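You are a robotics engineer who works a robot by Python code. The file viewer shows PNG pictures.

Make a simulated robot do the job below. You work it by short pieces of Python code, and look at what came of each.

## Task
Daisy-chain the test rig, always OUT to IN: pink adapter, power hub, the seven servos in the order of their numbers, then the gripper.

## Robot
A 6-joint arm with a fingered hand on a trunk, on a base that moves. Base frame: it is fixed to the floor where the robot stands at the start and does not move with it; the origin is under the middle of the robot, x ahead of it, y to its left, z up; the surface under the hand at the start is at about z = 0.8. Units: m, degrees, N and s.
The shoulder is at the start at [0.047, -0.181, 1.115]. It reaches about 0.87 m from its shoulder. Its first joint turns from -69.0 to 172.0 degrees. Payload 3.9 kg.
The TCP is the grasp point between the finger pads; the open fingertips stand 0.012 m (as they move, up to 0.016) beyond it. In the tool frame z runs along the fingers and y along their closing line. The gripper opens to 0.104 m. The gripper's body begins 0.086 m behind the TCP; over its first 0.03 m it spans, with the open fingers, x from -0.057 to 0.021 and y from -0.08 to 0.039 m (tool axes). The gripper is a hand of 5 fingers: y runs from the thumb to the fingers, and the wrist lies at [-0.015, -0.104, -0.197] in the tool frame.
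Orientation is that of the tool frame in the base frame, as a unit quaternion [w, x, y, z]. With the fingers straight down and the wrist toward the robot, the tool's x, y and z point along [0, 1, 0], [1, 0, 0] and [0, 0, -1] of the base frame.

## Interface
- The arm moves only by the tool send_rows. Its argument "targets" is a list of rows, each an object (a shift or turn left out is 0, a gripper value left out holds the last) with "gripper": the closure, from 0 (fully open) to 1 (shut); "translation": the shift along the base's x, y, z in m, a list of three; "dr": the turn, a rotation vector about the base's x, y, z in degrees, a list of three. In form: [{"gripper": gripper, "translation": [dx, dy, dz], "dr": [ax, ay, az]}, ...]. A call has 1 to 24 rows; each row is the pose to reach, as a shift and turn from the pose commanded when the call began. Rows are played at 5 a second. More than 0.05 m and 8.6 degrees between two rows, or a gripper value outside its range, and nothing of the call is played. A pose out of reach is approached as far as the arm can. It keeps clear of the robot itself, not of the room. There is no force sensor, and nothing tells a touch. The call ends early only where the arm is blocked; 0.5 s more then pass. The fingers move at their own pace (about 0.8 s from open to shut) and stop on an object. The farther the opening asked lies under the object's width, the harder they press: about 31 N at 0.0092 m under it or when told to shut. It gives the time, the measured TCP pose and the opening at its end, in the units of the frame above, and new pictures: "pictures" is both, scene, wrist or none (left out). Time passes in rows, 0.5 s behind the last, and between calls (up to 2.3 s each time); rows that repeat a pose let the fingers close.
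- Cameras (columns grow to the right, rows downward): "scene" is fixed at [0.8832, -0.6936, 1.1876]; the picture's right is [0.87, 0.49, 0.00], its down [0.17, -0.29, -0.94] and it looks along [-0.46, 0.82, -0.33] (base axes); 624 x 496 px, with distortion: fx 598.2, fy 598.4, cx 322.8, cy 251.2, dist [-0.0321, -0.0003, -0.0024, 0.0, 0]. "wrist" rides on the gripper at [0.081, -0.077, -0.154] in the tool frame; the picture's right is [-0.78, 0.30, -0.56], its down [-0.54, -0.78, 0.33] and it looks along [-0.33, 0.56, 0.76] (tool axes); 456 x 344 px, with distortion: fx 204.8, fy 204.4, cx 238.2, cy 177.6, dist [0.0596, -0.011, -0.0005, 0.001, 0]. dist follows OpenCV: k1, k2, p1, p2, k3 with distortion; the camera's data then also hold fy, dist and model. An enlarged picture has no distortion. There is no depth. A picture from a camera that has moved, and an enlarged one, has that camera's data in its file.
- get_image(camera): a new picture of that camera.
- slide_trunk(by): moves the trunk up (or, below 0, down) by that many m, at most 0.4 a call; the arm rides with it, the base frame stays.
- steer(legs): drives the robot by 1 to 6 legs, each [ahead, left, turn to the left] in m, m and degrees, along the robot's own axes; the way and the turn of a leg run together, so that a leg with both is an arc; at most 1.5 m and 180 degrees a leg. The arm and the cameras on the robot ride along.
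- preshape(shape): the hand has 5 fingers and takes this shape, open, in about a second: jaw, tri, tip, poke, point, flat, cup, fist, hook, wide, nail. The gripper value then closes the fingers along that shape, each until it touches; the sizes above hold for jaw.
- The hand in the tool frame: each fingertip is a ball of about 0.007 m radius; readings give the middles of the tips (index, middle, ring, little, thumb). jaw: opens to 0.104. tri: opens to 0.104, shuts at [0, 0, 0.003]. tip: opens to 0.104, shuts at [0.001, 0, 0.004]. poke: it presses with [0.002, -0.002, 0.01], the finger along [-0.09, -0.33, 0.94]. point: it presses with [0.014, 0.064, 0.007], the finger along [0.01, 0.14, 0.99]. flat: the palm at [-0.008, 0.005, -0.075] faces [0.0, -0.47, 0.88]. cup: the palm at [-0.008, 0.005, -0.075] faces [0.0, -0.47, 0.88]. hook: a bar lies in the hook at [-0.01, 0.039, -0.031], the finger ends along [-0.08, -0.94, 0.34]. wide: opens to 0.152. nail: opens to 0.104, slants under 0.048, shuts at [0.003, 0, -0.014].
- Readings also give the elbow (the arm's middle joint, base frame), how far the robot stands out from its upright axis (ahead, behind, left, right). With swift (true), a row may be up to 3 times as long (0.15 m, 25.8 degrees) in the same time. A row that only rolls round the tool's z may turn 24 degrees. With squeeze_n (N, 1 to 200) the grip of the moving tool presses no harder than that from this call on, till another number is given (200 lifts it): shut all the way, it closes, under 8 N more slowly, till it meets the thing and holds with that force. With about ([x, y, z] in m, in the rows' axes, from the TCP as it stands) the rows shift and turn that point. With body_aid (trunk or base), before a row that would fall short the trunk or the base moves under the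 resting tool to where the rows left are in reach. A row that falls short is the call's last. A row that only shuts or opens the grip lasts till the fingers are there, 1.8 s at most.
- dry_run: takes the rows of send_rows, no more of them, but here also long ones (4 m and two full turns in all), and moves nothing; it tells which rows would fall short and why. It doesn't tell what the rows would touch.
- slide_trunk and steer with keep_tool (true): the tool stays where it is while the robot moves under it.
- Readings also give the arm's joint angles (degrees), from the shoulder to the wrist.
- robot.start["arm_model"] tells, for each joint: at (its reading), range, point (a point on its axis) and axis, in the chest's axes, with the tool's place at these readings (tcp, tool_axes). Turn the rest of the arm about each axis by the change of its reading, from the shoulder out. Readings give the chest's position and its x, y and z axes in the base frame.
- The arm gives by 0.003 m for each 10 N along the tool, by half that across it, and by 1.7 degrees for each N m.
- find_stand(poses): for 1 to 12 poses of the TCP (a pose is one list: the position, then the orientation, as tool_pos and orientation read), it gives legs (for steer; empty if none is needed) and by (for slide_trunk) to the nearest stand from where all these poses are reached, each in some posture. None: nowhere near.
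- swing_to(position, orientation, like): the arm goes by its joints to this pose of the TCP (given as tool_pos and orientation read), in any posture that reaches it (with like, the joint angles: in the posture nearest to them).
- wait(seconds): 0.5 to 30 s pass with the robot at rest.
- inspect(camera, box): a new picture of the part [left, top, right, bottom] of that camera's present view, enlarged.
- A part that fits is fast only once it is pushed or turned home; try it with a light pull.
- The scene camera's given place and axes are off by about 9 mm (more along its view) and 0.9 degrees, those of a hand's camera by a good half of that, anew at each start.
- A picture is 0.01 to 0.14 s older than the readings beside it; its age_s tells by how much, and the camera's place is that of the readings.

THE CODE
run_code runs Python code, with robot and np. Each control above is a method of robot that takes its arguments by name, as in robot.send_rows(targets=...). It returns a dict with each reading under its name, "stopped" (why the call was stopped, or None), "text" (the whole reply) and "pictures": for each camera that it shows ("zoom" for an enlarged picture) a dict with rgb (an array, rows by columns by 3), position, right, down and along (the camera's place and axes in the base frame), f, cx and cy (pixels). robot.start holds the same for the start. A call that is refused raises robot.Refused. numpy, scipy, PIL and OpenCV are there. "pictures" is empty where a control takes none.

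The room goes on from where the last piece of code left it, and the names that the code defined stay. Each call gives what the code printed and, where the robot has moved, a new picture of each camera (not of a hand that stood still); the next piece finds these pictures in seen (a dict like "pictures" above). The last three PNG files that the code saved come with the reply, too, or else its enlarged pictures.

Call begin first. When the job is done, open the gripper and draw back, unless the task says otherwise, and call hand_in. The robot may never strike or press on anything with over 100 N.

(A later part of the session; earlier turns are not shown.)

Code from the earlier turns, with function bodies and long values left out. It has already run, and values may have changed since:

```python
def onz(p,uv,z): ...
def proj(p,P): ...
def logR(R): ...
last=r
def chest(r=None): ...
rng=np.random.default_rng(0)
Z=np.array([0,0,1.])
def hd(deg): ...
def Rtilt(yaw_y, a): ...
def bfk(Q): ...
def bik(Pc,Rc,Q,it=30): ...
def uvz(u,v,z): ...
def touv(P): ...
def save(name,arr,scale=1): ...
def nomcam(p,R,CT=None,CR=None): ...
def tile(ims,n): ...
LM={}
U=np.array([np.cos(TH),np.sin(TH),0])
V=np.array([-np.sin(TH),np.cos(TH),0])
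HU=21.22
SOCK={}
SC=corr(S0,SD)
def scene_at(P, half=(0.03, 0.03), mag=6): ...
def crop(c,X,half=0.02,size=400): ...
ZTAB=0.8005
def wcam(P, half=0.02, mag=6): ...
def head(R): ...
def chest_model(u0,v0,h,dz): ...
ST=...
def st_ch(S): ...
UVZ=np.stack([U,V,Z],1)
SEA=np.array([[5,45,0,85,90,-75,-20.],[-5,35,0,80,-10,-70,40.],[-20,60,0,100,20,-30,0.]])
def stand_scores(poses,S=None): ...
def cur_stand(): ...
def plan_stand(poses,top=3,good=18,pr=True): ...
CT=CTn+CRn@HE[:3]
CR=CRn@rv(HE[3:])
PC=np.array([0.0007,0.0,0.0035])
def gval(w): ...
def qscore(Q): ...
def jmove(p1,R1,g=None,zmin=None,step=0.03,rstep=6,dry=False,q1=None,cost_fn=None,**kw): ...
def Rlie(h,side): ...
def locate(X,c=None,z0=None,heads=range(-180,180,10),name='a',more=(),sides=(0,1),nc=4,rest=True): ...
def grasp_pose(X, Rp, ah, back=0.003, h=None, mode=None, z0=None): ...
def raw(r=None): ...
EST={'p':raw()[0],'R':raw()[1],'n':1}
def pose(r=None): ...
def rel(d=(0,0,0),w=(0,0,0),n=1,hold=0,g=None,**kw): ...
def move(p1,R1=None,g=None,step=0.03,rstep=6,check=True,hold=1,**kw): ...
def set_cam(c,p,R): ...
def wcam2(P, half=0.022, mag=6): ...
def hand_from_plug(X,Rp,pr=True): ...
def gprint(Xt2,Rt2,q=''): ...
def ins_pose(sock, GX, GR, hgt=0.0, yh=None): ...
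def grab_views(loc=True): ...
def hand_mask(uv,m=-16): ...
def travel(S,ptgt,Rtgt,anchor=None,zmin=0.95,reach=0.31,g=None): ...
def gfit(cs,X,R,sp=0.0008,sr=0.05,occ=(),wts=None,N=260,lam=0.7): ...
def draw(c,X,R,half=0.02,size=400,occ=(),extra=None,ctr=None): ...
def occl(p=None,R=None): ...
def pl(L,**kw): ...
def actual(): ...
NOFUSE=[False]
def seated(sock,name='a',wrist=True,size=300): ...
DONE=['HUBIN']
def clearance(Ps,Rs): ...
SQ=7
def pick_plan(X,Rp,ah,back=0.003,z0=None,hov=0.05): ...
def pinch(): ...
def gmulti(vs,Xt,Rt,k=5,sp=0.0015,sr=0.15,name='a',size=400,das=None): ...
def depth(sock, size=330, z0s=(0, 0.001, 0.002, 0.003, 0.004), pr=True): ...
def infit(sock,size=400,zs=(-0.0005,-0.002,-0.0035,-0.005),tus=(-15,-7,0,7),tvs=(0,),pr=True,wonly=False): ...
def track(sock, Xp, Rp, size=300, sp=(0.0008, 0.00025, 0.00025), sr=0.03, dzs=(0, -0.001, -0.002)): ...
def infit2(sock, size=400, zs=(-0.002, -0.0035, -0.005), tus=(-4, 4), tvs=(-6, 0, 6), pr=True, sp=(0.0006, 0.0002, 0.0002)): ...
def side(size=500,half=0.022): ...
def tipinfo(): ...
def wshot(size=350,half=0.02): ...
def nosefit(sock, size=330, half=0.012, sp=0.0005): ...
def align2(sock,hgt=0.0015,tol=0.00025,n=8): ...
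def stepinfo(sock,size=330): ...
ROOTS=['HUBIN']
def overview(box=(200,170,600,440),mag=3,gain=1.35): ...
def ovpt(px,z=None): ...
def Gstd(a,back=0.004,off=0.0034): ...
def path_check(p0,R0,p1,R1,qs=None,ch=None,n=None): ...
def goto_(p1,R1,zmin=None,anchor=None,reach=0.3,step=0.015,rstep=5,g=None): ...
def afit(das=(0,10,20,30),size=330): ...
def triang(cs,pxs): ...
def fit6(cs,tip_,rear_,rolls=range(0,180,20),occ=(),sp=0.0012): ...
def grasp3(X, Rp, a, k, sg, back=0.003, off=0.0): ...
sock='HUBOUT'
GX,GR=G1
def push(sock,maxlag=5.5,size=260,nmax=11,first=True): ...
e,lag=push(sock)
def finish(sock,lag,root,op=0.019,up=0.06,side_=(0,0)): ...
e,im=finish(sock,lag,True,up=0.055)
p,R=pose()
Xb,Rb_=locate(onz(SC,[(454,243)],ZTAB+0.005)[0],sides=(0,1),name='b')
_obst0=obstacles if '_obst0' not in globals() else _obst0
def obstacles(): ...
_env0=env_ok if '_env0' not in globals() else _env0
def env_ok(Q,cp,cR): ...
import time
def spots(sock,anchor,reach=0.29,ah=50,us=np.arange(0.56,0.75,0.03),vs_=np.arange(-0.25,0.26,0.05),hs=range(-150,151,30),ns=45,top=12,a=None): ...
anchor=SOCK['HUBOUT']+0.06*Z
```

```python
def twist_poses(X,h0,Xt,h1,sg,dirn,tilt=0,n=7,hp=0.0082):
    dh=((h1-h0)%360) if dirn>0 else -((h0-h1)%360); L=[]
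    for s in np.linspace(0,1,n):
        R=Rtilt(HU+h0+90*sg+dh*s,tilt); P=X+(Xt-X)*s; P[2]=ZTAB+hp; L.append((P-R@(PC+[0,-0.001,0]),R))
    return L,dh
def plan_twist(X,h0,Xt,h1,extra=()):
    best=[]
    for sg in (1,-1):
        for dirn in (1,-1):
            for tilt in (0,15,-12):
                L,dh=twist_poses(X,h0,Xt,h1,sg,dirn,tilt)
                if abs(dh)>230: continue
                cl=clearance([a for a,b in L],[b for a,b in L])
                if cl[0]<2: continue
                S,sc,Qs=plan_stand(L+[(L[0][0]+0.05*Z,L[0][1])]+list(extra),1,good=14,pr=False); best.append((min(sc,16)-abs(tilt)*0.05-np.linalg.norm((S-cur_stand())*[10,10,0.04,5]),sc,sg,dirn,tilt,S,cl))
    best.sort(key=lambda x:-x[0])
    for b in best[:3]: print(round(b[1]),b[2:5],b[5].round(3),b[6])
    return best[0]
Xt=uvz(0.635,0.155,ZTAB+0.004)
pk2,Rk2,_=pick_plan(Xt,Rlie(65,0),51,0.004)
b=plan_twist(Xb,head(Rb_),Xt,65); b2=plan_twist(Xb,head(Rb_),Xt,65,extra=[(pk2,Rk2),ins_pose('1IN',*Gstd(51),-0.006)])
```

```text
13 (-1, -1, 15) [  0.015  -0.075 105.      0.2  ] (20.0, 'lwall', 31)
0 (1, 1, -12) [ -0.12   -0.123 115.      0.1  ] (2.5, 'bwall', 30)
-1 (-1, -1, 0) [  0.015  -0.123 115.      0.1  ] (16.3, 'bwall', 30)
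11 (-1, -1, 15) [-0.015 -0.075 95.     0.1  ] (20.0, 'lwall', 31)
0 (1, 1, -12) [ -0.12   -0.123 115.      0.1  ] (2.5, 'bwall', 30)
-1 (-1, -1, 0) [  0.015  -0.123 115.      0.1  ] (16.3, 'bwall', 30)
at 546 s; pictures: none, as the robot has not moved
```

```python
def do_twist(X,Rp,Xt,h1,b,zmin=0.93,sq=3.5):
    _,sc,sg,dirn,tilt,S,cl=b; L,dh=twist_poses(X,head(Rp),Xt,h1,sg,dirn,tilt,n=max(4,int(abs(dh_of(head(Rp),h1,dirn))/7)+1,int(np.linalg.norm(Xt-X)/0.012)))
    pk,Rk=L[0]; g=gval(0.022); travel(S,pk+0.05*Z,Rk,g=g); jmove(pk+0.05*Z,Rk,g=g,zmin=zmin)
    move(pk+0.012*Z,Rk,step=0.02); hand_from_plug(X,Rp); move(pk+0.002*Z,Rk,step=0.005); hand_from_plug(X,Rp); move(pk-0.001*Z,Rk,step=0.005)
    rel(g=1.0,squeeze_n=sq); rel(hold=2); print(tipinfo()); im=wshot(300)
    d=pose()[0]-pk; d[2]=0; pl([(a+d,b_) for a,b_ in L[1:]]); print(tipinfo()); im2=wshot(300)
    rel(g=g,hold=1); rel(0.03*Z,n=3); return np.hstack([im,im2])
def dh_of(h0,h1,dirn): return ((h1-h0)%360) if dirn>0 else -((h0-h1)%360)
im=do_twist(Xb,Rb_,Xt,65,b2); save('b',im)
Xb,Rb_=locate(Xt,sides=(0,1),name='a')
```

```text
ride [0.41 0.21 1.08] -> [0.63 0.15 0.96]
stand [-0.017 -0.071 94.9    0.1  ]
hand corr [-1.1 -0.4  0.3] [(76, 76)]
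hand corr [ 0.2 -0.5 -0. ] [(83, 83)]
idx [0.7, 10.8, 4.6] th [0.1, -11.5, 3.7] d 22.3 w 2.8
idx [0.7, 10.8, 4.6] th [0.1, -10.6, 2.9] d 21.5 w 2.4
plug [0.6403 0.1532 0.8046] head 74.4 up [-0.02 -0.01  1.  ] score 1.09 iou 0.87 next [(0.91, 0, -107), (0.82, 1, 77), (0.65, 0, 87)]
at 569 s; pictures: scene, wrist, b.png, a.png
```

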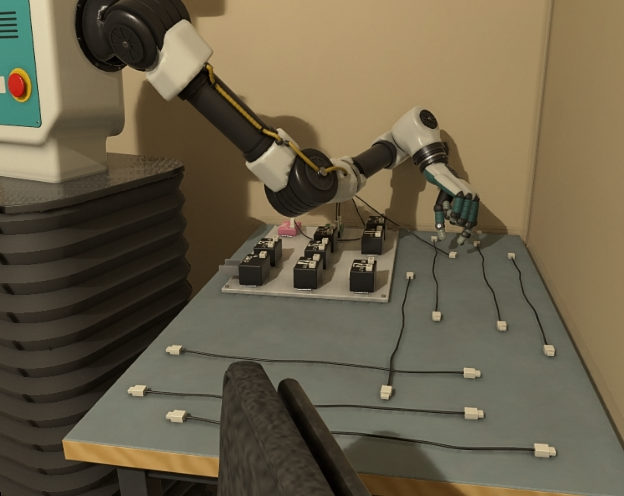

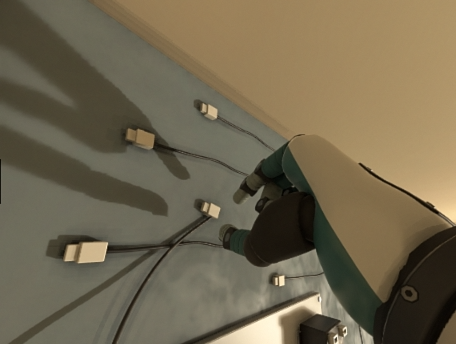

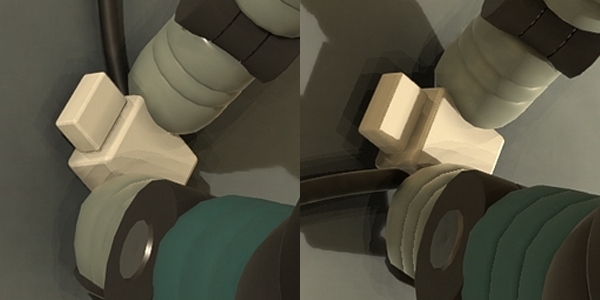

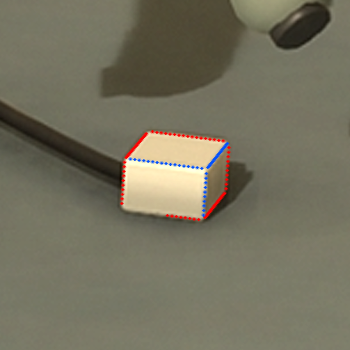

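```python
Xt=uvz(0.652,0.195,ZTAB+0.004); pk2,Rk2,_=pick_plan(Xt,Rlie(28,0),51,0.004); print(clearance([pk2],[Rk2]))
b2=plan_twist(Xb,head(Rb_),Xt,24,extra=[(pk2,Rk2),ins_pose('1IN',*Gstd(51),-0.006)])
im=do_twist(Xb,Rb_,Xt,24,b2,zmin=0.84); save('b',im)
Xb,Rb_=locate(Xt,sides=(0,1),name='a')
```

```text
(18.1, 'board', 31)
12 (-1, -1, -12) [-0.045 -0.028 85.     0.1  ] (25.6, 'table', 10)
11 (1, -1, 15) [ 0.015 -0.123 95.     0.1  ] (25.4, 'bwall', 30)
-1 (-1, -1, 0) [-0.015 -0.075 95.     0.2  ] (12.3, 'lwall', 30)
ride [0.65 0.21 0.98] -> [0.66 0.13 0.98]
stand [-0.046 -0.027 84.7    0.099]
hand corr [-0.  -1.3  0.4] [(70, 70)]
hand corr [ 0.4  0.  -0.1] [(81, 81)]
idx [1.3, 9.2, 4.2] th [-0.4, -12.9, 3.9] d 22.2 w 5.1
idx [0.9, 11.3, 5.1] th [-1.5, -11.0, 2.8] d 22.5 w 5.0
plug [0.67   0.1996 0.8046] head 60.2 up [-0.   -0.03  1.  ] score 1.13 iou 0.81 next [(1.1, 0, 60), (0.99, 0, -115), (0.95, 0, -115)]
at 585 s; pictures: scene, wrist, b.png, a.png
```

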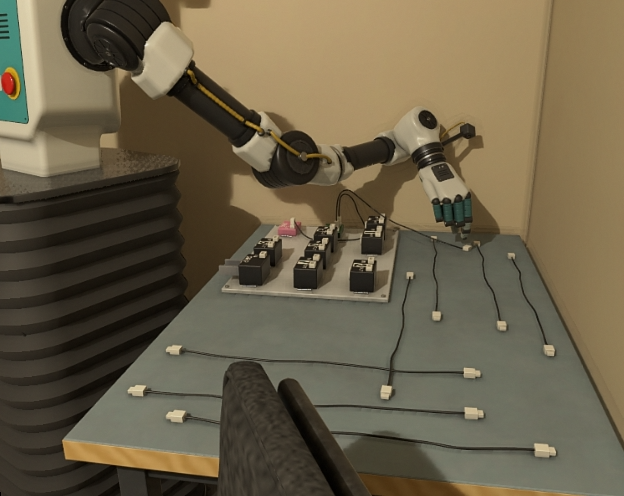

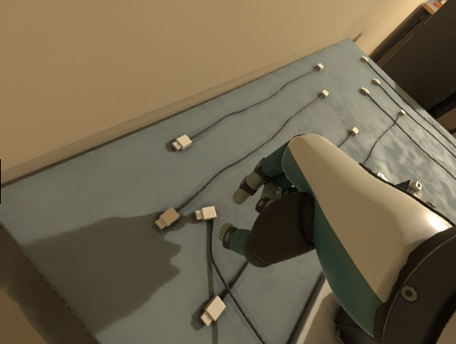

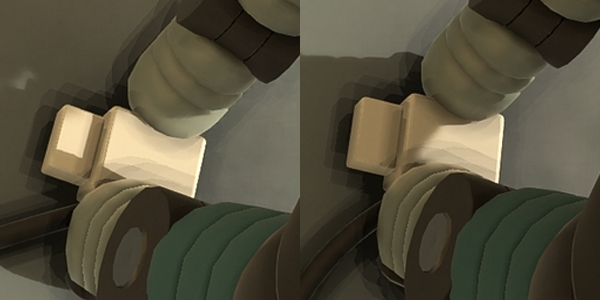

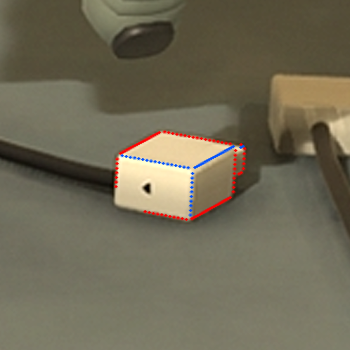

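```python
def pick2(X,Rp,ah,back=0.0035,S=None,zmin=0.92,extra=(),z0=None,hp=0.0056,hov=0.045,anchor=None):
    global GX,GR
    z0=ZTAB if z0 is None else z0; T=abs(Rp[2,1])>abs(Rp[2,2])
    pk,Rk=grasp_pose(X,Rp,ah,back,h=hp+(0.001 if T else 0),z0=z0); pk=pk+0.001*Rk[:,1]; g=gval(0.018 if T else 0.021)
    if S is None: S,sc,Qs=plan_stand([(pk,Rk),(pk+hov*Z,Rk)]+list(extra),1,good=16)
    print('clr',clearance([pk+0.0018*Z],[Rk])); travel(S,pk+hov*Z,Rk,g=g); jmove(pk+hov*Z,Rk,g=g,zmin=zmin)
    move(pk+0.014*Z,Rk,step=0.02); hand_from_plug(X,Rp); move(pk+0.004*Z,Rk,step=0.005); hand_from_plug(X,Rp); move(pk,Rk,step=0.005,minc=-2.5); q=hand_from_plug(X,Rp)
    p,R=pose(); e=R.T@(pk-p); print('final off',(touv(p-pk)*1000).round(1)); im=draw(set_cam(wcam([X],0.022),p,R),X,Rp,0.018,350,occ=occl())
    d=pk-p; d[2]=0
    if q>0.55 and 0.0009<np.linalg.norm(d)<0.005: rel(d,n=1,hold=1)
    return im,T
def close2(X,Rp,T,z0=None,lift=0.02):
    global GX,GR
    z0=ZTAB if z0 is None else z0; p,R=pose(); rel(g=1.0,squeeze_n=SQ); rel(hold=3)
    n=Rp[:,0]; k=2 if T else 1; y=R[:,1]-n*(R[:,1]@n); y/=np.linalg.norm(y); R2=np.zeros((3,3)); R2[:,0]=n; R2[:,k]=y*np.sign(Rp[:,k]@y); R2[:,3-k]=np.cross(n,R2[:,k])*(1 if k==1 else -1)
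    p=p+max(0,z0+0.0074-(p+R@PC)[2])*Z; GX,GR=R.T@(X-p),R.T@R2; GX[1]=-0.0012; print(tipinfo())
    rel([0,0,lift],n=4,hold=1); print(tipinfo()); gprint(GX,GR)
sock='1IN'; Pins=[ins_pose(sock,*Gstd(51),-0.006),ins_pose(sock,*Gstd(51),0.03)]
im,T=pick2(Xb,Rb_,52,0.003,zmin=0.86,extra=Pins); save('a',tile([im,side(350,0.03)],2))
```

```text
feasible 58 current 20
   [-0.046 -0.027 84.7    0.099] 20 [[28, 50, 48, 104, -72, -149], [16, 59, 82, 107, -83, -19]]
clr (19.6, 'table', 5)
hand corr [-0.7  0.1  0.1] [(65, 69)]
hand corr [-0.4  0.   0.4] [(69, 73)]
hand corr [0.5 0.4 1.2] [(72, 73)]
final off [0.3 0.1 2.5]
at 598 s; pictures: scene, wrist, a.png
```

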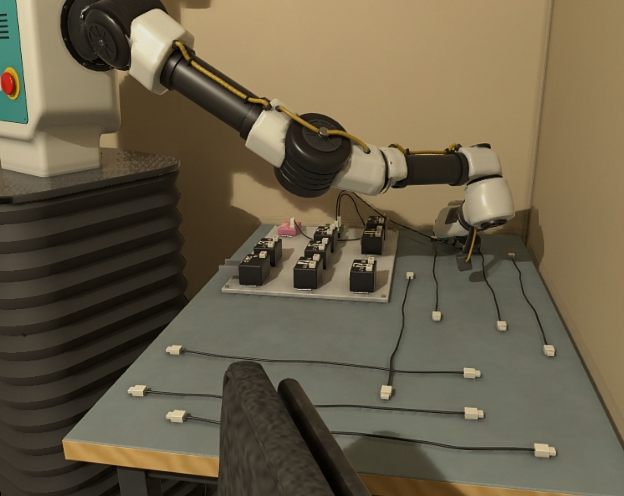

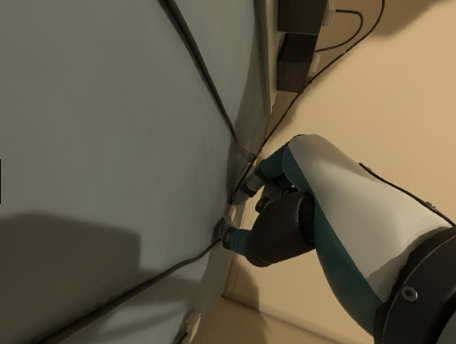

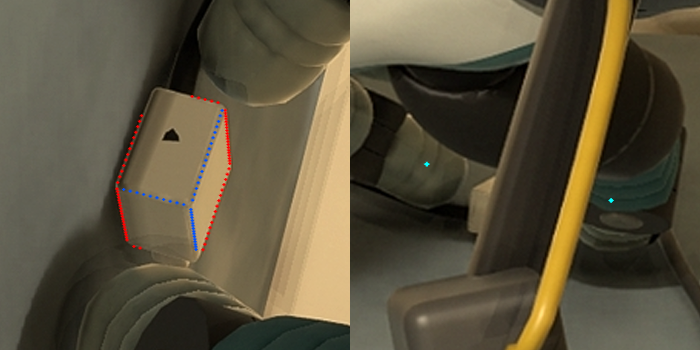

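```python
def wpick(X,Rp,size=450):
    p,R=pose(); f=np.array(last['fingertips'])[[0,4]]; P=p+f@R.T; print('pads in plug',((P-X)@Rp*1000).round(1).tolist())
    return draw(set_cam(wcam([X],0.026),p,R),X,Rp,0.022,size,occ=occl(),extra=P)
ims=[wpick(Xb,Rb_)]
rel(0.0015*Rb_[:,0]-0.0008*Z,n=2,hold=1); hand_from_plug(Xb,Rb_); ims.append(wpick(Xb,Rb_)); save('a',np.hstack(ims)); print(np.degrees(touv(raw()[1][:,1])[2]))
```

```text
pads in plug [[-1.7, 17.5, 4.8], [-2.8, -17.5, 4.7]]
hand corr [0.6 0.3 0.5] [(74, 74)]
pads in plug [[-1.8, 18.0, 4.4], [-2.1, -18.4, 4.4]]
0.0870878431030216
at 599 s; pictures: scene, wrist, a.png
```

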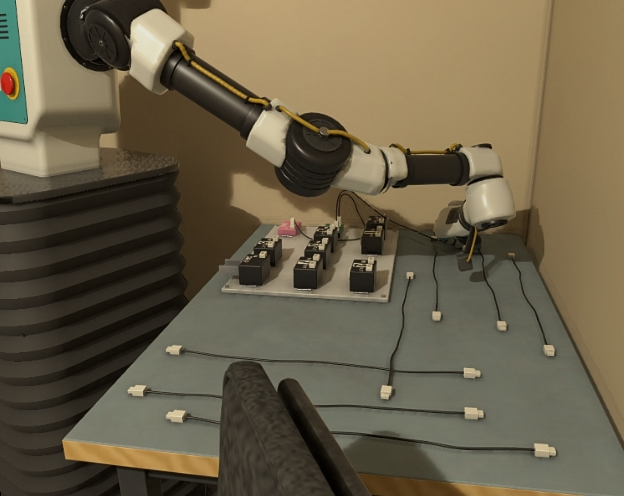

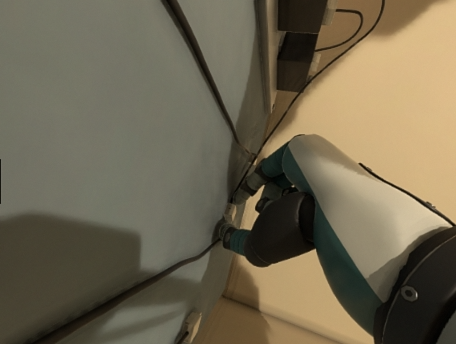

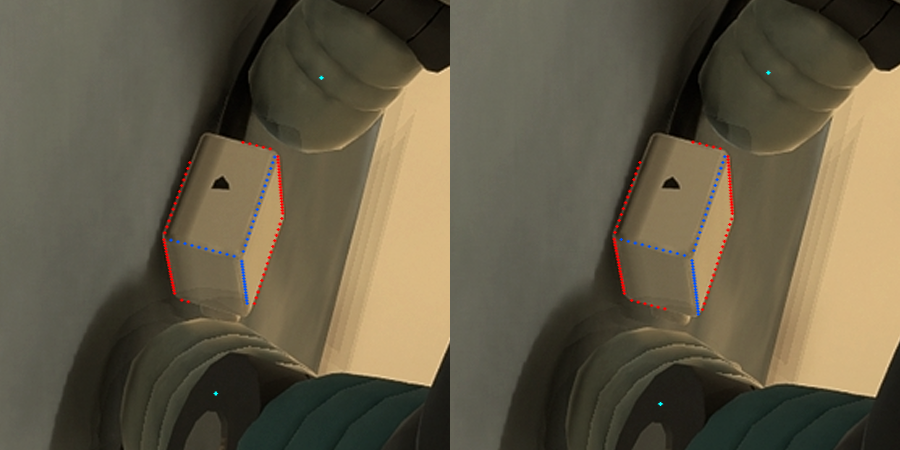

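```python
p,R=pose(); rel(w=-3*Rb_[:,0],n=1,hold=1,about=R@np.array([0,-0.012,0.0035])); ims=[wpick(Xb,Rb_,350)]
close2(Xb,Rb_,False); ims.append(wshot(350)); ims.append(side(350,0.03)); save('a',np.hstack(ims))
```

```text
pads in plug [[-1.7, 16.7, 3.5], [-2.3, -18.5, 5.3]]
idx [-0.1, 11.7, 4.5] th [0.0, -10.4, 1.9] d 22.3 w 7.0
idx [1.6, 3.2, 3.8] th [-0.6, -6.6, 3.6] d 10.0 w 0.0
in hand [ 2.2 -1.2  7.5] W a 52.4 n.y -0.3 roll 0.0 pinch in plug [-2.3  1.2  3.6]
at 604 s; pictures: scene, wrist, a.png
```

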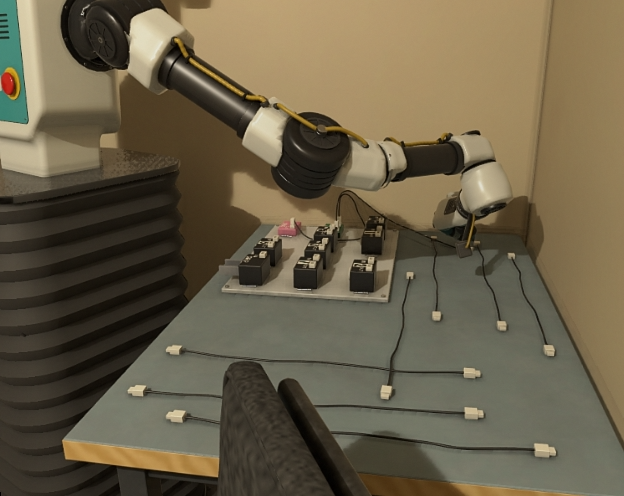

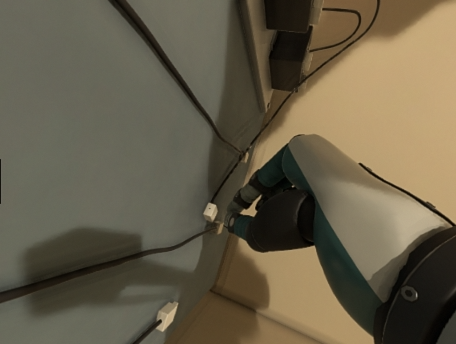

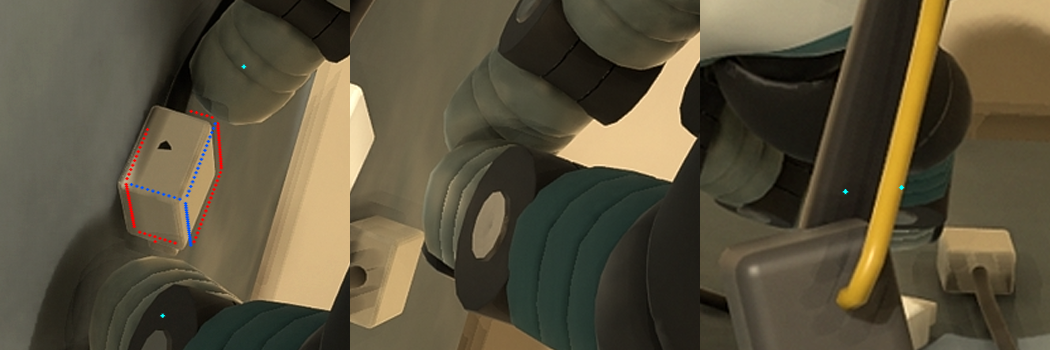

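```python
rel(0.02*Z,n=2,g=gval(0.021)); p,R=pose(); goto_(uvz(0.66,0.19,0.86),Rtilt(HU+120,10),zmin=0.85)
Xb,Rb_=locate(uvz(0.668,0.195,ZTAB),sides=(0,1),name='a'); p,R=pose(); w=wcam2([Xb]); w=wcam([Xb],0.07,4); save('b',crop(w,Xb,0.06,500)['rgb'])
```

```text
plug [0.673  0.1913 0.8049] head 63.5 up [-0.03 -0.03  1.  ] score 1.1 iou 0.78 next [(1.04, 0, -117), (1.03, 0, 63), (0.99, 0, -117)]
at 607 s; pictures: scene, wrist, a.png, b.png
```

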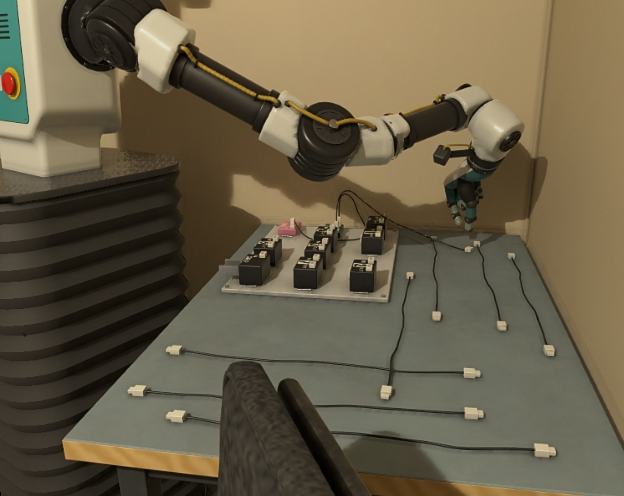

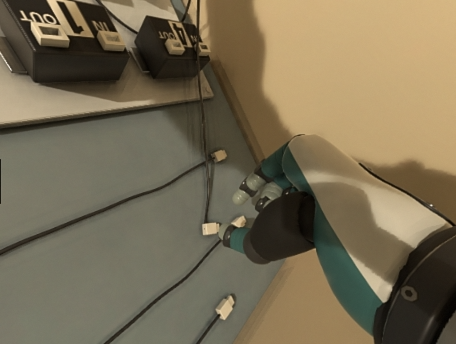

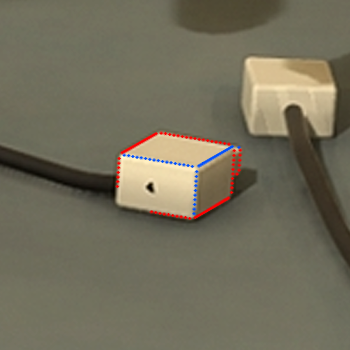

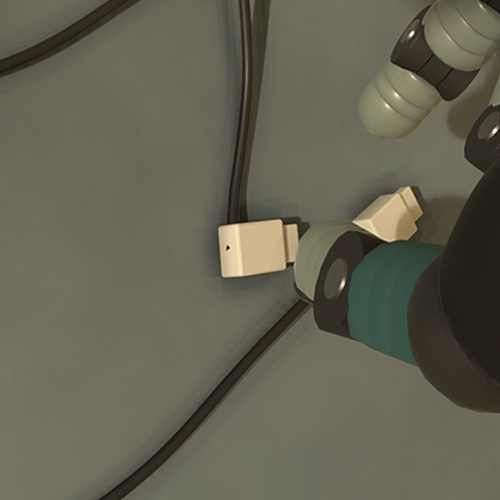

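```python
def twist_poses(X,h0,Xt,h1,sg,dirn,tilt=0,n=7,hp=0.0082,fw=0.0025):
    dh=dh_of(h0,h1,dirn); L=[]; A=X-0.007*hd(HU+h0); B=Xt-0.007*hd(HU+h1)
    for s in np.linspace(0,1,n):
        R=Rtilt(HU+h0+90*sg+dh*s,tilt); P=A+(B-A)*s+(0.007+fw)*hd(HU+h0+dh*s); P[2]=ZTAB+hp; L.append((P-R@(PC+[0,-0.001,0]),R))
    return L,dh
h1=20; Xt=Xb-0.007*Rb_[:,0]+0.007*hd(HU+h1); pk2,Rk2,_=pick_plan(Xt,Rlie(25,0),51,0.004); print(clearance([pk2],[Rk2]))
b2=plan_twist(Xb,head(Rb_),Xt,h1,extra=[(pk2,Rk2),ins_pose('1IN',*Gstd(51),-0.006)])
im=do_twist(Xb,Rb_,Xt,h1,b2,zmin=0.84)
Xb,Rb_=locate(Xt,sides=(0,1),name='a'); w=wcam([Xb],0.07,4); save('b',tile([im[:,:300],im[:,300:],crop(w,Xb,0.05,300)['rgb']],3))
```

```text
(18.8, 'table', 5)
12 (-1, -1, -12) [-0.015 -0.028 85.     0.1  ] (25.6, 'table', 10)
-1 (-1, -1, 0) [-0.015 -0.028 85.     0.2  ] (12.8, 'lwall', 31)
-99 (1, -1, 15) [-0.046 -0.027 84.7    0.099] (5.1, 'bwall', 30)
ride [0.67 0.22 0.95] -> [0.7  0.22 0.95]
stand [-0.013 -0.032 84.8    0.099]
hand corr [-0.3 -0.9  0.2] [(67, 67)]
hand corr [ 0.  -1.2  0.3] [(76, 76)]
idx [1.4, 7.6, 3.9] th [0.4, -16.1, 4.0] d 23.7 w 3.3
idx [1.1, 7.7, 4.0] th [-4.2, -13.7, 2.4] d 22.1 w 2.8
plug [0.6824 0.1947 0.8065] head 36.4 up [-0.    1.    0.01] score 0.6 iou 0.52 next [(0.48, 1, -138), (0.46, 1, 38), (0.36, 1, -1)]
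at 624 s; pictures: scene, wrist, a.png, b.png
```

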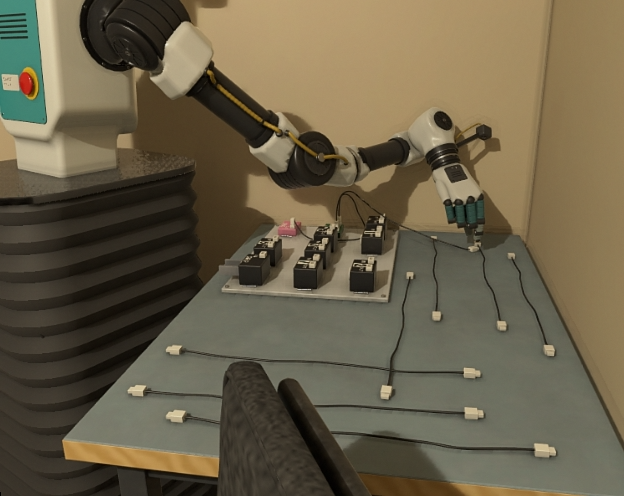

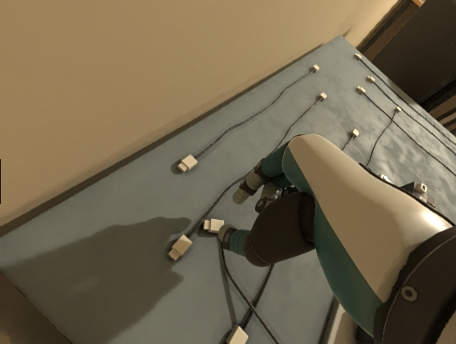

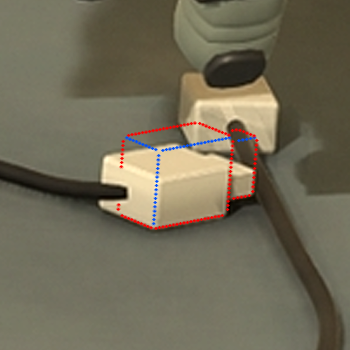

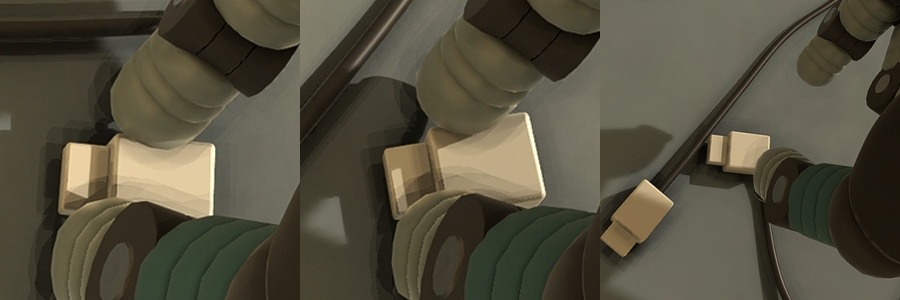

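```python
def locate2(X,hs=range(-180,180,15),z0=None,wrist=True,name='a',sp=0.003):
    z0=ZTAB if z0 is None else z0; X=np.array(X,float); X[2]=z0+0.0041; s=scene_at([X],(0.035,0.03)); cs=[s]; oc=occl()
    if wrist: cs.append(wcam2([X],0.035))
    out=[]
    for h in hs:
        X1,R1,q=gfit([s],X,Rlie(h,0),np.array([sp,sp,0.0002]),np.array([0.01,0.01,0.13]),oc,N=130); out.append((sum((a-0.3)*b for a,b in q),X1,R1,q))
    out.sort(key=lambda x:-x[0]); res=[]
    for sc,X1,R1,q in out[:3]:
        if wrist:
            X2,R2,q2=gfit([cs[1]],X1,R1,np.array([0.0015,0.0015,0.0002]),np.array([0.01,0.01,0.08]),oc,N=130); X1,R1,q=gfit([s],X1,R2,np.array([0.001,0.001,0.0002]),0.004,oc,N=130); sc=sum((a-0.3)*b for a,b in q+q2); res.append((sc,X1,R1,q+q2,X2))
        else: res.append((sc,X1,R1,q,X1))
    res.sort(key=lambda x:-x[0]); sc,X1,R1,q,X2=res[0]; print('plug',touv(X1).round(4),'head %.1f'%head(R1),q,'wrist-scene',(touv(X2-X1)*1000).round(1),[(round(r[0]),round(head(r[2]))) for r in res])
    if name: save(name,tile([draw(s,X1,R1,0.025,350,occ=oc)]+([draw(cs[1],X2,R1,0.03,350,occ=oc)] if wrist else []),2))
    return X1,R1
Xb,Rb_=locate2(uvz(0.679,0.192,0),hs=(20,30,40,50))
```

```text
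plug [0.6812 0.1953 0.8046] head 37.7 [(0.69, 112), (0.76, 115)] wrist-scene [0.2 0.8 0. ] [(97, 38), (97, 38), (97, 38)]
at 624 s; pictures: a.png
```

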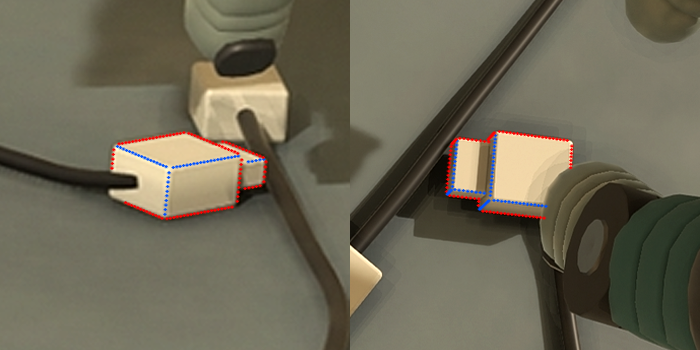

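```python
for ah in (42,47):
    out=spots('1IN',anchor,0.30,ah=ah,us=(0.64,0.66,0.68),vs_=(0.1,0.14,0.18),hs=(-15,0,10,20),ns=70)
```

```text
70 28 5
-15 7 [(23, 42, 0.64, 0.1), (23, 42, 0.66, 0.1), (24, 37, 0.64, 0.14), (23, 39, 0.66, 0.14), (26, 28, 0.64, 0.18), (24, 33, 0.66, 0.18)] [-0.015, -0.17, 95.0, 0.1]
0 7 [(26, 45, 0.68, 0.18), (23, 41, 0.66, 0.18), (21, 42, 0.66, 0.14), (22, 38, 0.64, 0.1), (21, 41, 0.64, 0.18), (22, 37, 0.66, 0.1)] [-0.015, -0.218, 95.0, 0.1]
10 7 [(27, 44, 0.68, 0.18), (26, 35, 0.66, 0.18), (23, 33, 0.66, 0.14), (23, 30, 0.64, 0.14), (22, 32, 0.64, 0.18), (18, 27, 0.64, 0.1)] [0.015, -0.218, 95.0, 0.1]
20 7 [(26, 45, 0.66, 0.18), (26, 43, 0.64, 0.18), (25, 44, 0.68, 0.18), (22, 33, 0.66, 0.14), (21, 32, 0.64, 0.14), (17, 20, 0.64, 0.1)] [0.015, -0.218, 95.0, 0.1]
70 19 3
-15 4 [(23, 35, 0.64, 0.1), (24, 29, 0.64, 0.14), (22, 35, 0.66, 0.1), (25, 21, 0.64, 0.18)] [0.015, -0.17, 105.0, 0.2]
0 7 [(21, 39, 0.64, 0.1), (21, 38, 0.66, 0.1), (19, 36, 0.66, 0.14), (20, 31, 0.68, 0.18), (20, 29, 0.66, 0.18), (18, 35, 0.64, 0.14)] [0.015, -0.218, 95.0, 0.1]
10 5 [(24, 35, 0.68, 0.18), (22, 34, 0.66, 0.14), (22, 33, 0.64, 0.14), (21, 29, 0.66, 0.18), (20, 25, 0.64, 0.18)] [-0.015, -0.218, 95.0, 0.1]
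20 3 [(23, 47, 0.68, 0.18), (24, 41, 0.64, 0.18), (23, 43, 0.66, 0.18)] [0.015, -0.218, 95.0, 0.1]
at 624 s; pictures: none, as the robot has not moved
```

```python
twist_poses.__defaults__=(0,7,0.0082,0.001)
h1=-38; Xt=uvz(0.655,0.13,ZTAB+0.004); pk2,Rk2,_=pick_plan(Xt,Rlie(-10,0),47,0.004); print(clearance([pk2],[Rk2]))
b2=plan_twist(Xb,head(Rb_),Xt,h1,extra=[(pk2,Rk2),ins_pose('1IN',*Gstd(47),-0.006)])
if b2[1]<6: b2=plan_twist(Xb,head(Rb_),Xt,h1)
im=do_twist(Xb,Rb_,Xt,h1,b2,zmin=0.84,sq=4)
Xb,Rb_=locate2(Xt,hs=(-50,-35,-20,-5,10),sp=0.005); w=wcam([Xb],0.07,4); save('b',tile([im[:,:300],im[:,300:],crop(w,Xb,0.05,300)['rgb']],3))
```

```text
(20.6, 'table', 5)
14 (1, -1, 15) [ 0.015 -0.028 95.     0.2  ] (30.7, 'table', 10)
-1 (-1, -1, 0) [-0.045  0.02  95.     0.1  ] (9.6, 'lwall', 31)
-3 (-1, -1, -12) [-0.013 -0.032 84.8    0.099] (25.6, 'table', 10)
ride [0.68 0.11 0.95] -> [0.68 0.22 1.07]
STOPPED: stopped in leg 2: the robot was blocked (the scanner: something stands in the base's way); the commanded pose is now the measured one
stand [ 0.001 -0.028 94.9    0.201]
hand corr [-1.   0.4  0.3] [(69, 73)]
hand corr [-0.3 -0.7 -0.1] [(83, 87)]
idx [1.4, 9.1, 4.4] th [-0.3, -12.9, 3.5] d 22.1 w 6.7
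idx [1.4, 9.1, 4.4] th [-0.3, -12.9, 3.5] d 22.1 w 7.7
plug [0.6537 0.1295 0.8046] head -34.1 [(0.74, 122), (0.71, 121)] wrist-scene [0.5 0.3 0. ] [(103, -34), (103, -34), (103, -34)]
at 650 s; pictures: scene, wrist, a.png, b.png
```

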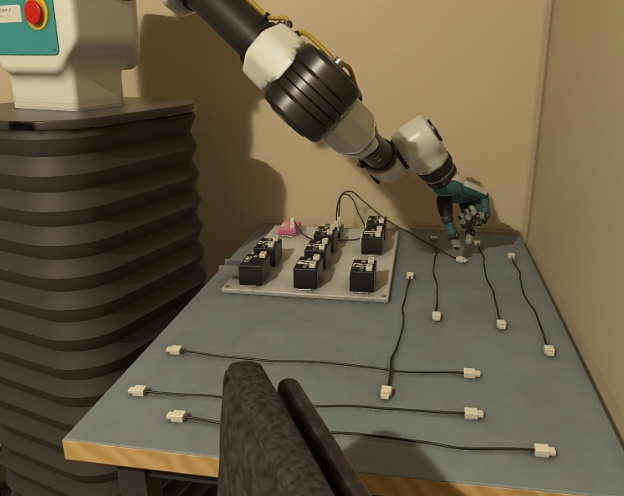

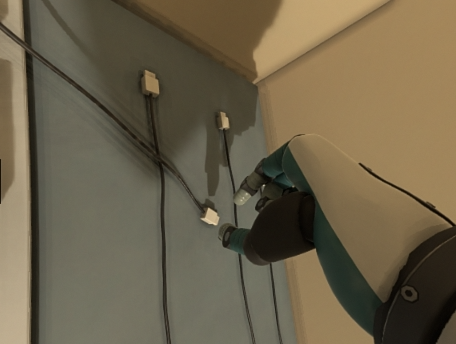

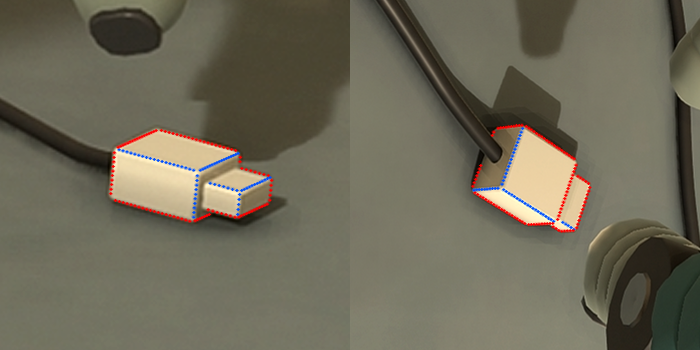

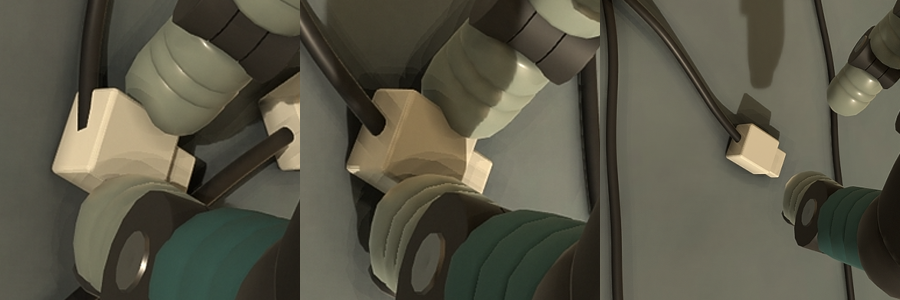

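```python
keep_=~((ST[:,0]>0)&(ST[:,1]>-0.1)); ST=ST[keep_]; STp,STR=st_ch(ST)
for h in (-34,-20,-10,0,10):
    r=[]
    for ah in (42,45,48,51,54):
        pk,Rk,_=pick_plan(Xb,Rlie(h,0),ah,0.0035); cl=clearance([pk+0.0012*Z],[Rk]); sc,_=stand_scores([(pk,Rk),ins_pose('1IN',*Gstd(ah),-0.006)]) if cl[0]>2 else (np.zeros(1),0); s0,_=stand_scores([(pk,Rk),ins_pose('1IN',*Gstd(ah),-0.006)],cur_stand()[None]); r.append((ah,cl[0],cl[1],int((sc>8).sum()),round(s0[0])))
    print(h,r)
```

```text
-34 [(42, 11.8, '1', 46, 26), (45, 3.6, '1', 48, 26), (48, -3.7, '1', 0, 24), (51, -8.0, '1', 0, -99), (54, -7.3, '1', 0, -99)]
-20 [(42, 12.8, '1', 52, 19), (45, 4.8, '1', 56, 20), (48, -1.8, '1', 0, 20), (51, -5.4, '1', 0, -99), (54, -4.6, '1', 0, -99)]
-10 [(42, 23.8, 'table', 47, 13), (45, 22.6, 'table', 53, 13), (48, 21.1, '1', 54, 13), (51, 18.9, '1', 0, -99), (54, 9.6, 'board', 0, -99)]
0 [(42, 23.8, 'table', 36, 7), (45, 22.6, 'table', 43, 6), (48, 21.3, 'table', 48, 6), (51, 19.2, 'board', 0, -99), (54, 9.6, 'board', 0, -99)]
10 [(42, 17.8, '2IN', 43, 1), (45, 11.9, '2IN', 46, -99), (48, 6.1, '2', 52, 4), (51, 2.1, '2', 50, 6), (54, 1.2, '2', 0, 8)]
at 650 s; pictures: none, as the robot has not moved
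```

```python
im,T=pick2(Xb,Rb_,44,0.0035,S=cur_stand(),zmin=0.84); save('a',tile([wpick(Xb,Rb_),side(450,0.03)],2))
```

```text
clr (6.1, '1', 31)
hand corr [0.2 0.2 0.7] [(67, 67)]
hand corr [0.2 0.2 0.8] [(59, 59)]
hand corr [0.3 0.4 1.1] [(60, 60)]
final off [0.4 0.6 1.9]
pads in plug [[-3.5, 18.7, 3.9], [-2.4, -18.0, 5.1]]
at 655 s; pictures: scene, wrist, a.png
```

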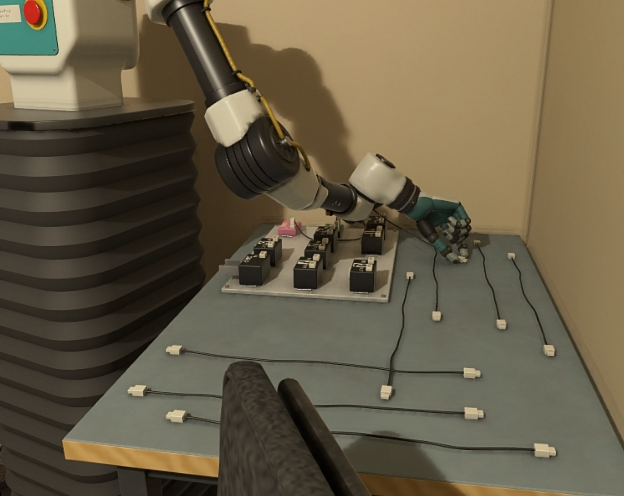

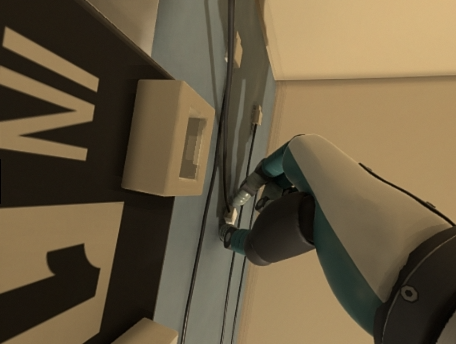

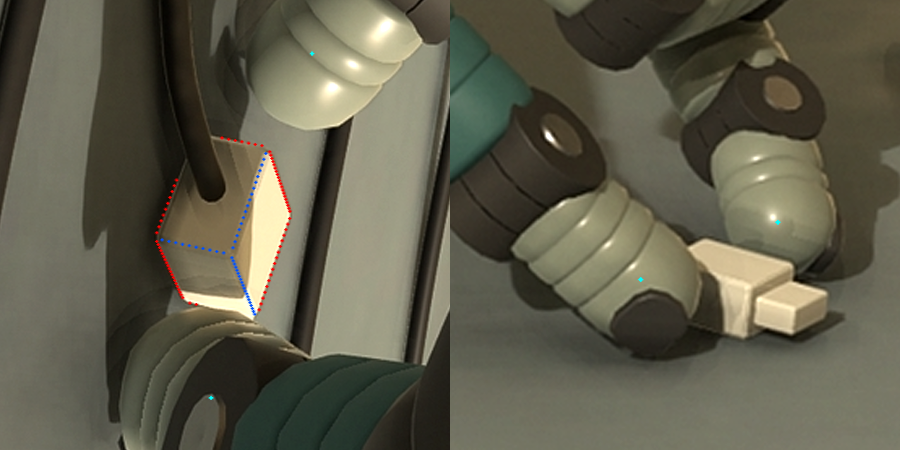

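```python
close2(Xb,Rb_,False); vs=grab_views(False); o=gmulti(vs,GX,GR,k=5,sp=0.001,sr=0.08,das=(0,-10,10),size=450)
```

```text
idx [0.8, 10.7, 4.3] th [0.0, -10.8, 3.0] d 21.6 w 5.7
idx [0.8, 10.7, 4.3] th [1.2, -10.9, 2.8] d 21.7 w 4.9
in hand [ 0.5 -1.2  8.3] W a 44.7 n.y -0.0 roll 0.0 pinch in plug [-3.5  1.2  3.3] 
in hand [ 1.1 -2.4 10.7] W a 51.9 n.y -5.2 roll 1.3 pinch in plug [-5.6  1.8  4.8] [(0.6, 91), (0.47, 31)]
at 659 s; pictures: scene, wrist, a.png
```

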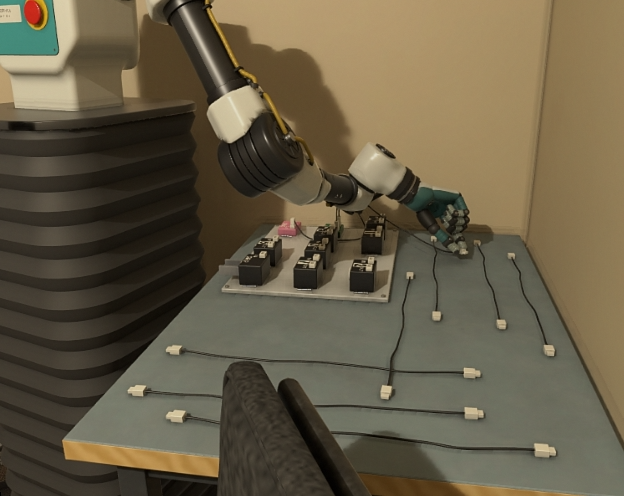

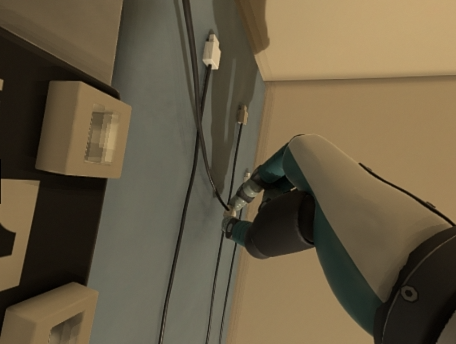

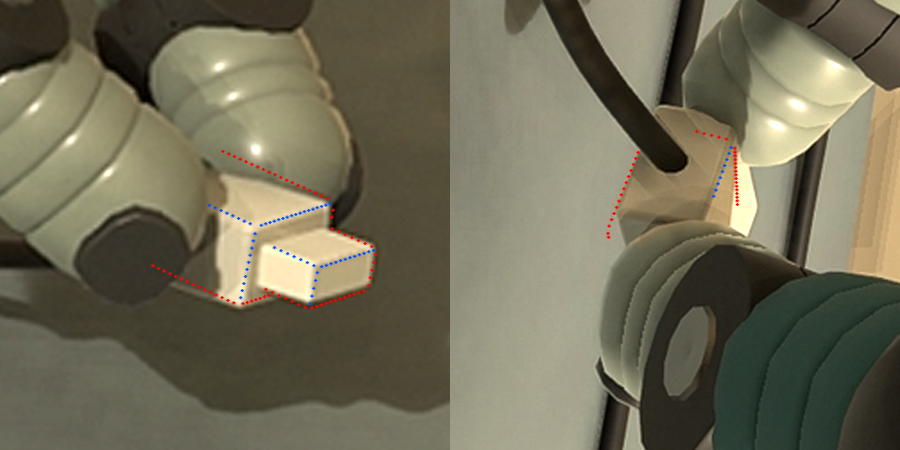

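```python
def shiftfit(vs,Xt,Rt,das=(0,-8,8),k=4,sp=0.0008,sr=0.06,name='a',size=330):
    # multi-view fit in which each scene view may be off by a small shift
    oc=occl(np.zeros(3),np.eye(3)); X,R=gmulti(vs,Xt,Rt,k=k,sp=sp,sr=sr,name=None,das=das); vs2=list(vs)
    for it in range(2):
        for i in range(0,len(vs),2):
            X1,_,q=gfit([vs2[i]],X,R,0.0006,0.002,oc,N=100); c=dict(vs2[i]); c['position']=c['position']-(X1-X)*0.8; vs2[i]=c
        X,R,q=gfit(vs2,X,R,0.0004,0.035,oc,N=200)
    gprint(X,R,q)
    if name: save(name,tile([draw(c,X,R,0.016,size,occ=oc,ctr=X+0.003*R[:,0]) for c in vs2[0::2]+vs2[1::2]],len(vs)//2 if len(vs)>2 else 2))
    return X,R
p,R=pose(); goto_(uvz(0.63,0.14,0.87),Rtilt(HU+45,15),zmin=0.83,anchor=anchor); print(last['joint angles'])
goto_(uvz(0.57,0.15,0.885),Rtilt(HU+40,-15),anchor=anchor); vs=grab_views(); print(tipinfo())
o=shiftfit(vs,GX,GR,name='b'); save('a',overview((250,130,500,300),4))
```

```text
[-25.5, 55.7, 0.0, 101.9, 11.3, -55.9, 53.0]
Traceback (most recent call last):
  File "code199", line 12, in <module>
    goto_(uvz(0.57,0.15,0.885),Rtilt(HU+40,-15),anchor=anchor); vs=grab_views(); print(tipinfo())
    ~~~~~^^^^^^^^^^^^^^^^^^^^^^^^^^^^^^^^^^^^^^^^^^^^^^^^^^^^^
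  File "code168", line 13, in goto_
    return jmove(p1,R1,zmin=zmin,step=step,rstep=rstep,g=g,cost_fn=tether(anchor,reach))
  File "code38", line 22, in jmove
    qa=np.array(last['joint angles']); q1=ik_here(p1,R1) if q1 is None else q1; p0,R0=pose(); cp,cR=chest()
                                          ~~~~~~~^^^^^^^
  File "code36", line 12, in ik_here
    if sc[i]<=0: raise RuntimeError('no IK: %s %s'%(Q[i].round(),sc))
                 ^^^^^^^^^^^^^^^^^^^^^^^^^^^^^^^^^^^^^^^^^^^^^^^^^^^^
RuntimeError: no IK: [-52.  77.   0. 100.  -7. -18. 120.] [-99. -99. -99. -99.]
at 661 s; pictures: scene, wrist
```

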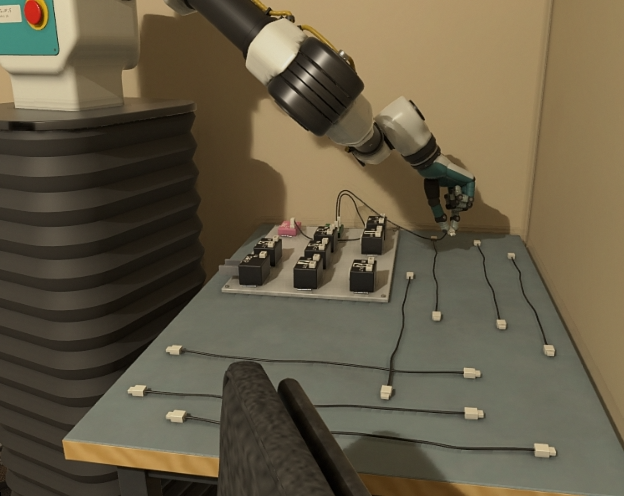

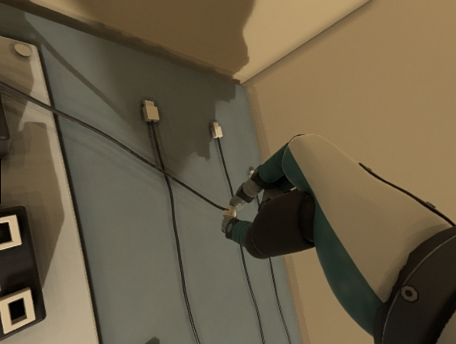

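```python
def many_ik(Ps,Rs,S=None):
    cp,cR=chest() if S is None else chest_model(*S); Ps=np.array(Ps); Rs=np.array(Rs); n=len(Ps); best=np.full(n,-99.); Qb=np.zeros((n,7))
    for sd in [np.array(last['joint angles'])]+list(SEA):
        i=np.where(best<6)[0]
        if not len(i): break
        Q,e=bik((Ps[i]-cp)@cR,cR.T@Rs[i],np.tile(sd,(len(i),1)),22); s=np.where((e<1e-3)&env_ok(Q,np.tile(cp,(len(i),1)),np.tile(cR,(len(i),1,1))),qscore(Q),-99); m=s>best[i]; best[i[m]]=s[m]; Qb[i[m]]=Q[m]
    return best,Qb
LMX=np.array([l['X'] for l in LM.values()])
def nland(p,R):
    c0=nomcam(p,R,CT,CR); uv=proj(c0,LMX); d=LMX-c0['position']; L=np.linalg.norm(d,axis=1)
    return int(((d@c0['along']>0.06)&(uv[:,0]>10)&(uv[:,0]<446)&(uv[:,1]>10)&(uv[:,1]<336)&~hand_mask(uv)&(L<0.36)&(-d[:,2]/L>0.25)).sum())
def viewpose(ptgt,Rtgt,anchor=None,reach=0.29,ys=(25,35,45,55),tilts=(-20,-10,0,10,20,30),zs=(0.875,0.89,0.91),dus=(-0.06,-0.03,0,0.03,0.06,0.09,0.12),dvs=(-0.12,-0.08,-0.04,0,0.03),ybest=25):
    Ps=[];Rs=[];info=[]
    for y in ys:
        for a in tilts:
            R=Rtilt(HU+y,a)
            for z in zs:
                for du in dus:
                    for dv in dvs:
                        P=ptgt+du*U+dv*V; P[2]=z
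                        if anchor is None or np.linalg.norm(P-anchor)<reach: Ps.append(P); Rs.append(R); info.append((y,a))
    sc,Q=many_ik(Ps,Rs); p0,R0=pose(); ang=lambda A,B:np.linalg.norm(logR(A@B.T)); i=np.where(sc>8)[0]
    cost=np.array([8*(np.linalg.norm(Ps[j]-p0)+np.linalg.norm(Ps[j]-ptgt))+0.7*(ang(Rs[j],R0)+ang(Rs[j],Rtgt))+0.03*abs(info[j][0]-ybest)+0.02*max(0,-info[j][1])-0.04*min(sc[j],16) for j in i])
    for j in i[np.argsort(cost)][:150]:
        if clearance([Ps[j]],[Rs[j]])[0]>10 and nland(Ps[j],Rs[j])>=5: print('view',touv(Ps[j]).round(3),info[j],round(sc[j])); return Ps[j],Rs[j]
    raise RuntimeError('no view pose')
pH,RH=ins_pose(sock,GX,GR,0.025); Pv,Rv=viewpose(pH,RH,anchor); goto_(Pv,Rv,zmin=0.87,anchor=anchor); vs=grab_views(); print(tipinfo())
o=shiftfit(vs,GX,GR,name='b'); save('a',overview((250,130,500,300),4))
```

```text
view [0.531 0.167 0.89 ] (25, 10) 20
reloc [ 1.5 -0.4  0. ] 5 0.04
idx [0.8, 10.7, 4.3] th [1.2, -10.9, 2.8] d 21.7 w 4.9
in hand [ 1.2 -1.2  9.4] W a 45.8 n.y -6.3 roll -0.4 pinch in plug [-4.   0.8  4.5] [(0.62, 92), (0.68, 31)]
in hand [ 1.2 -1.2  9.4] W a 45.8 n.y -6.2 roll -0.5 pinch in plug [-4.   0.9  4.5] [(0.62, 92), (0.68, 31)]
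at 663 s; pictures: scene, wrist, b.png, a.png
```

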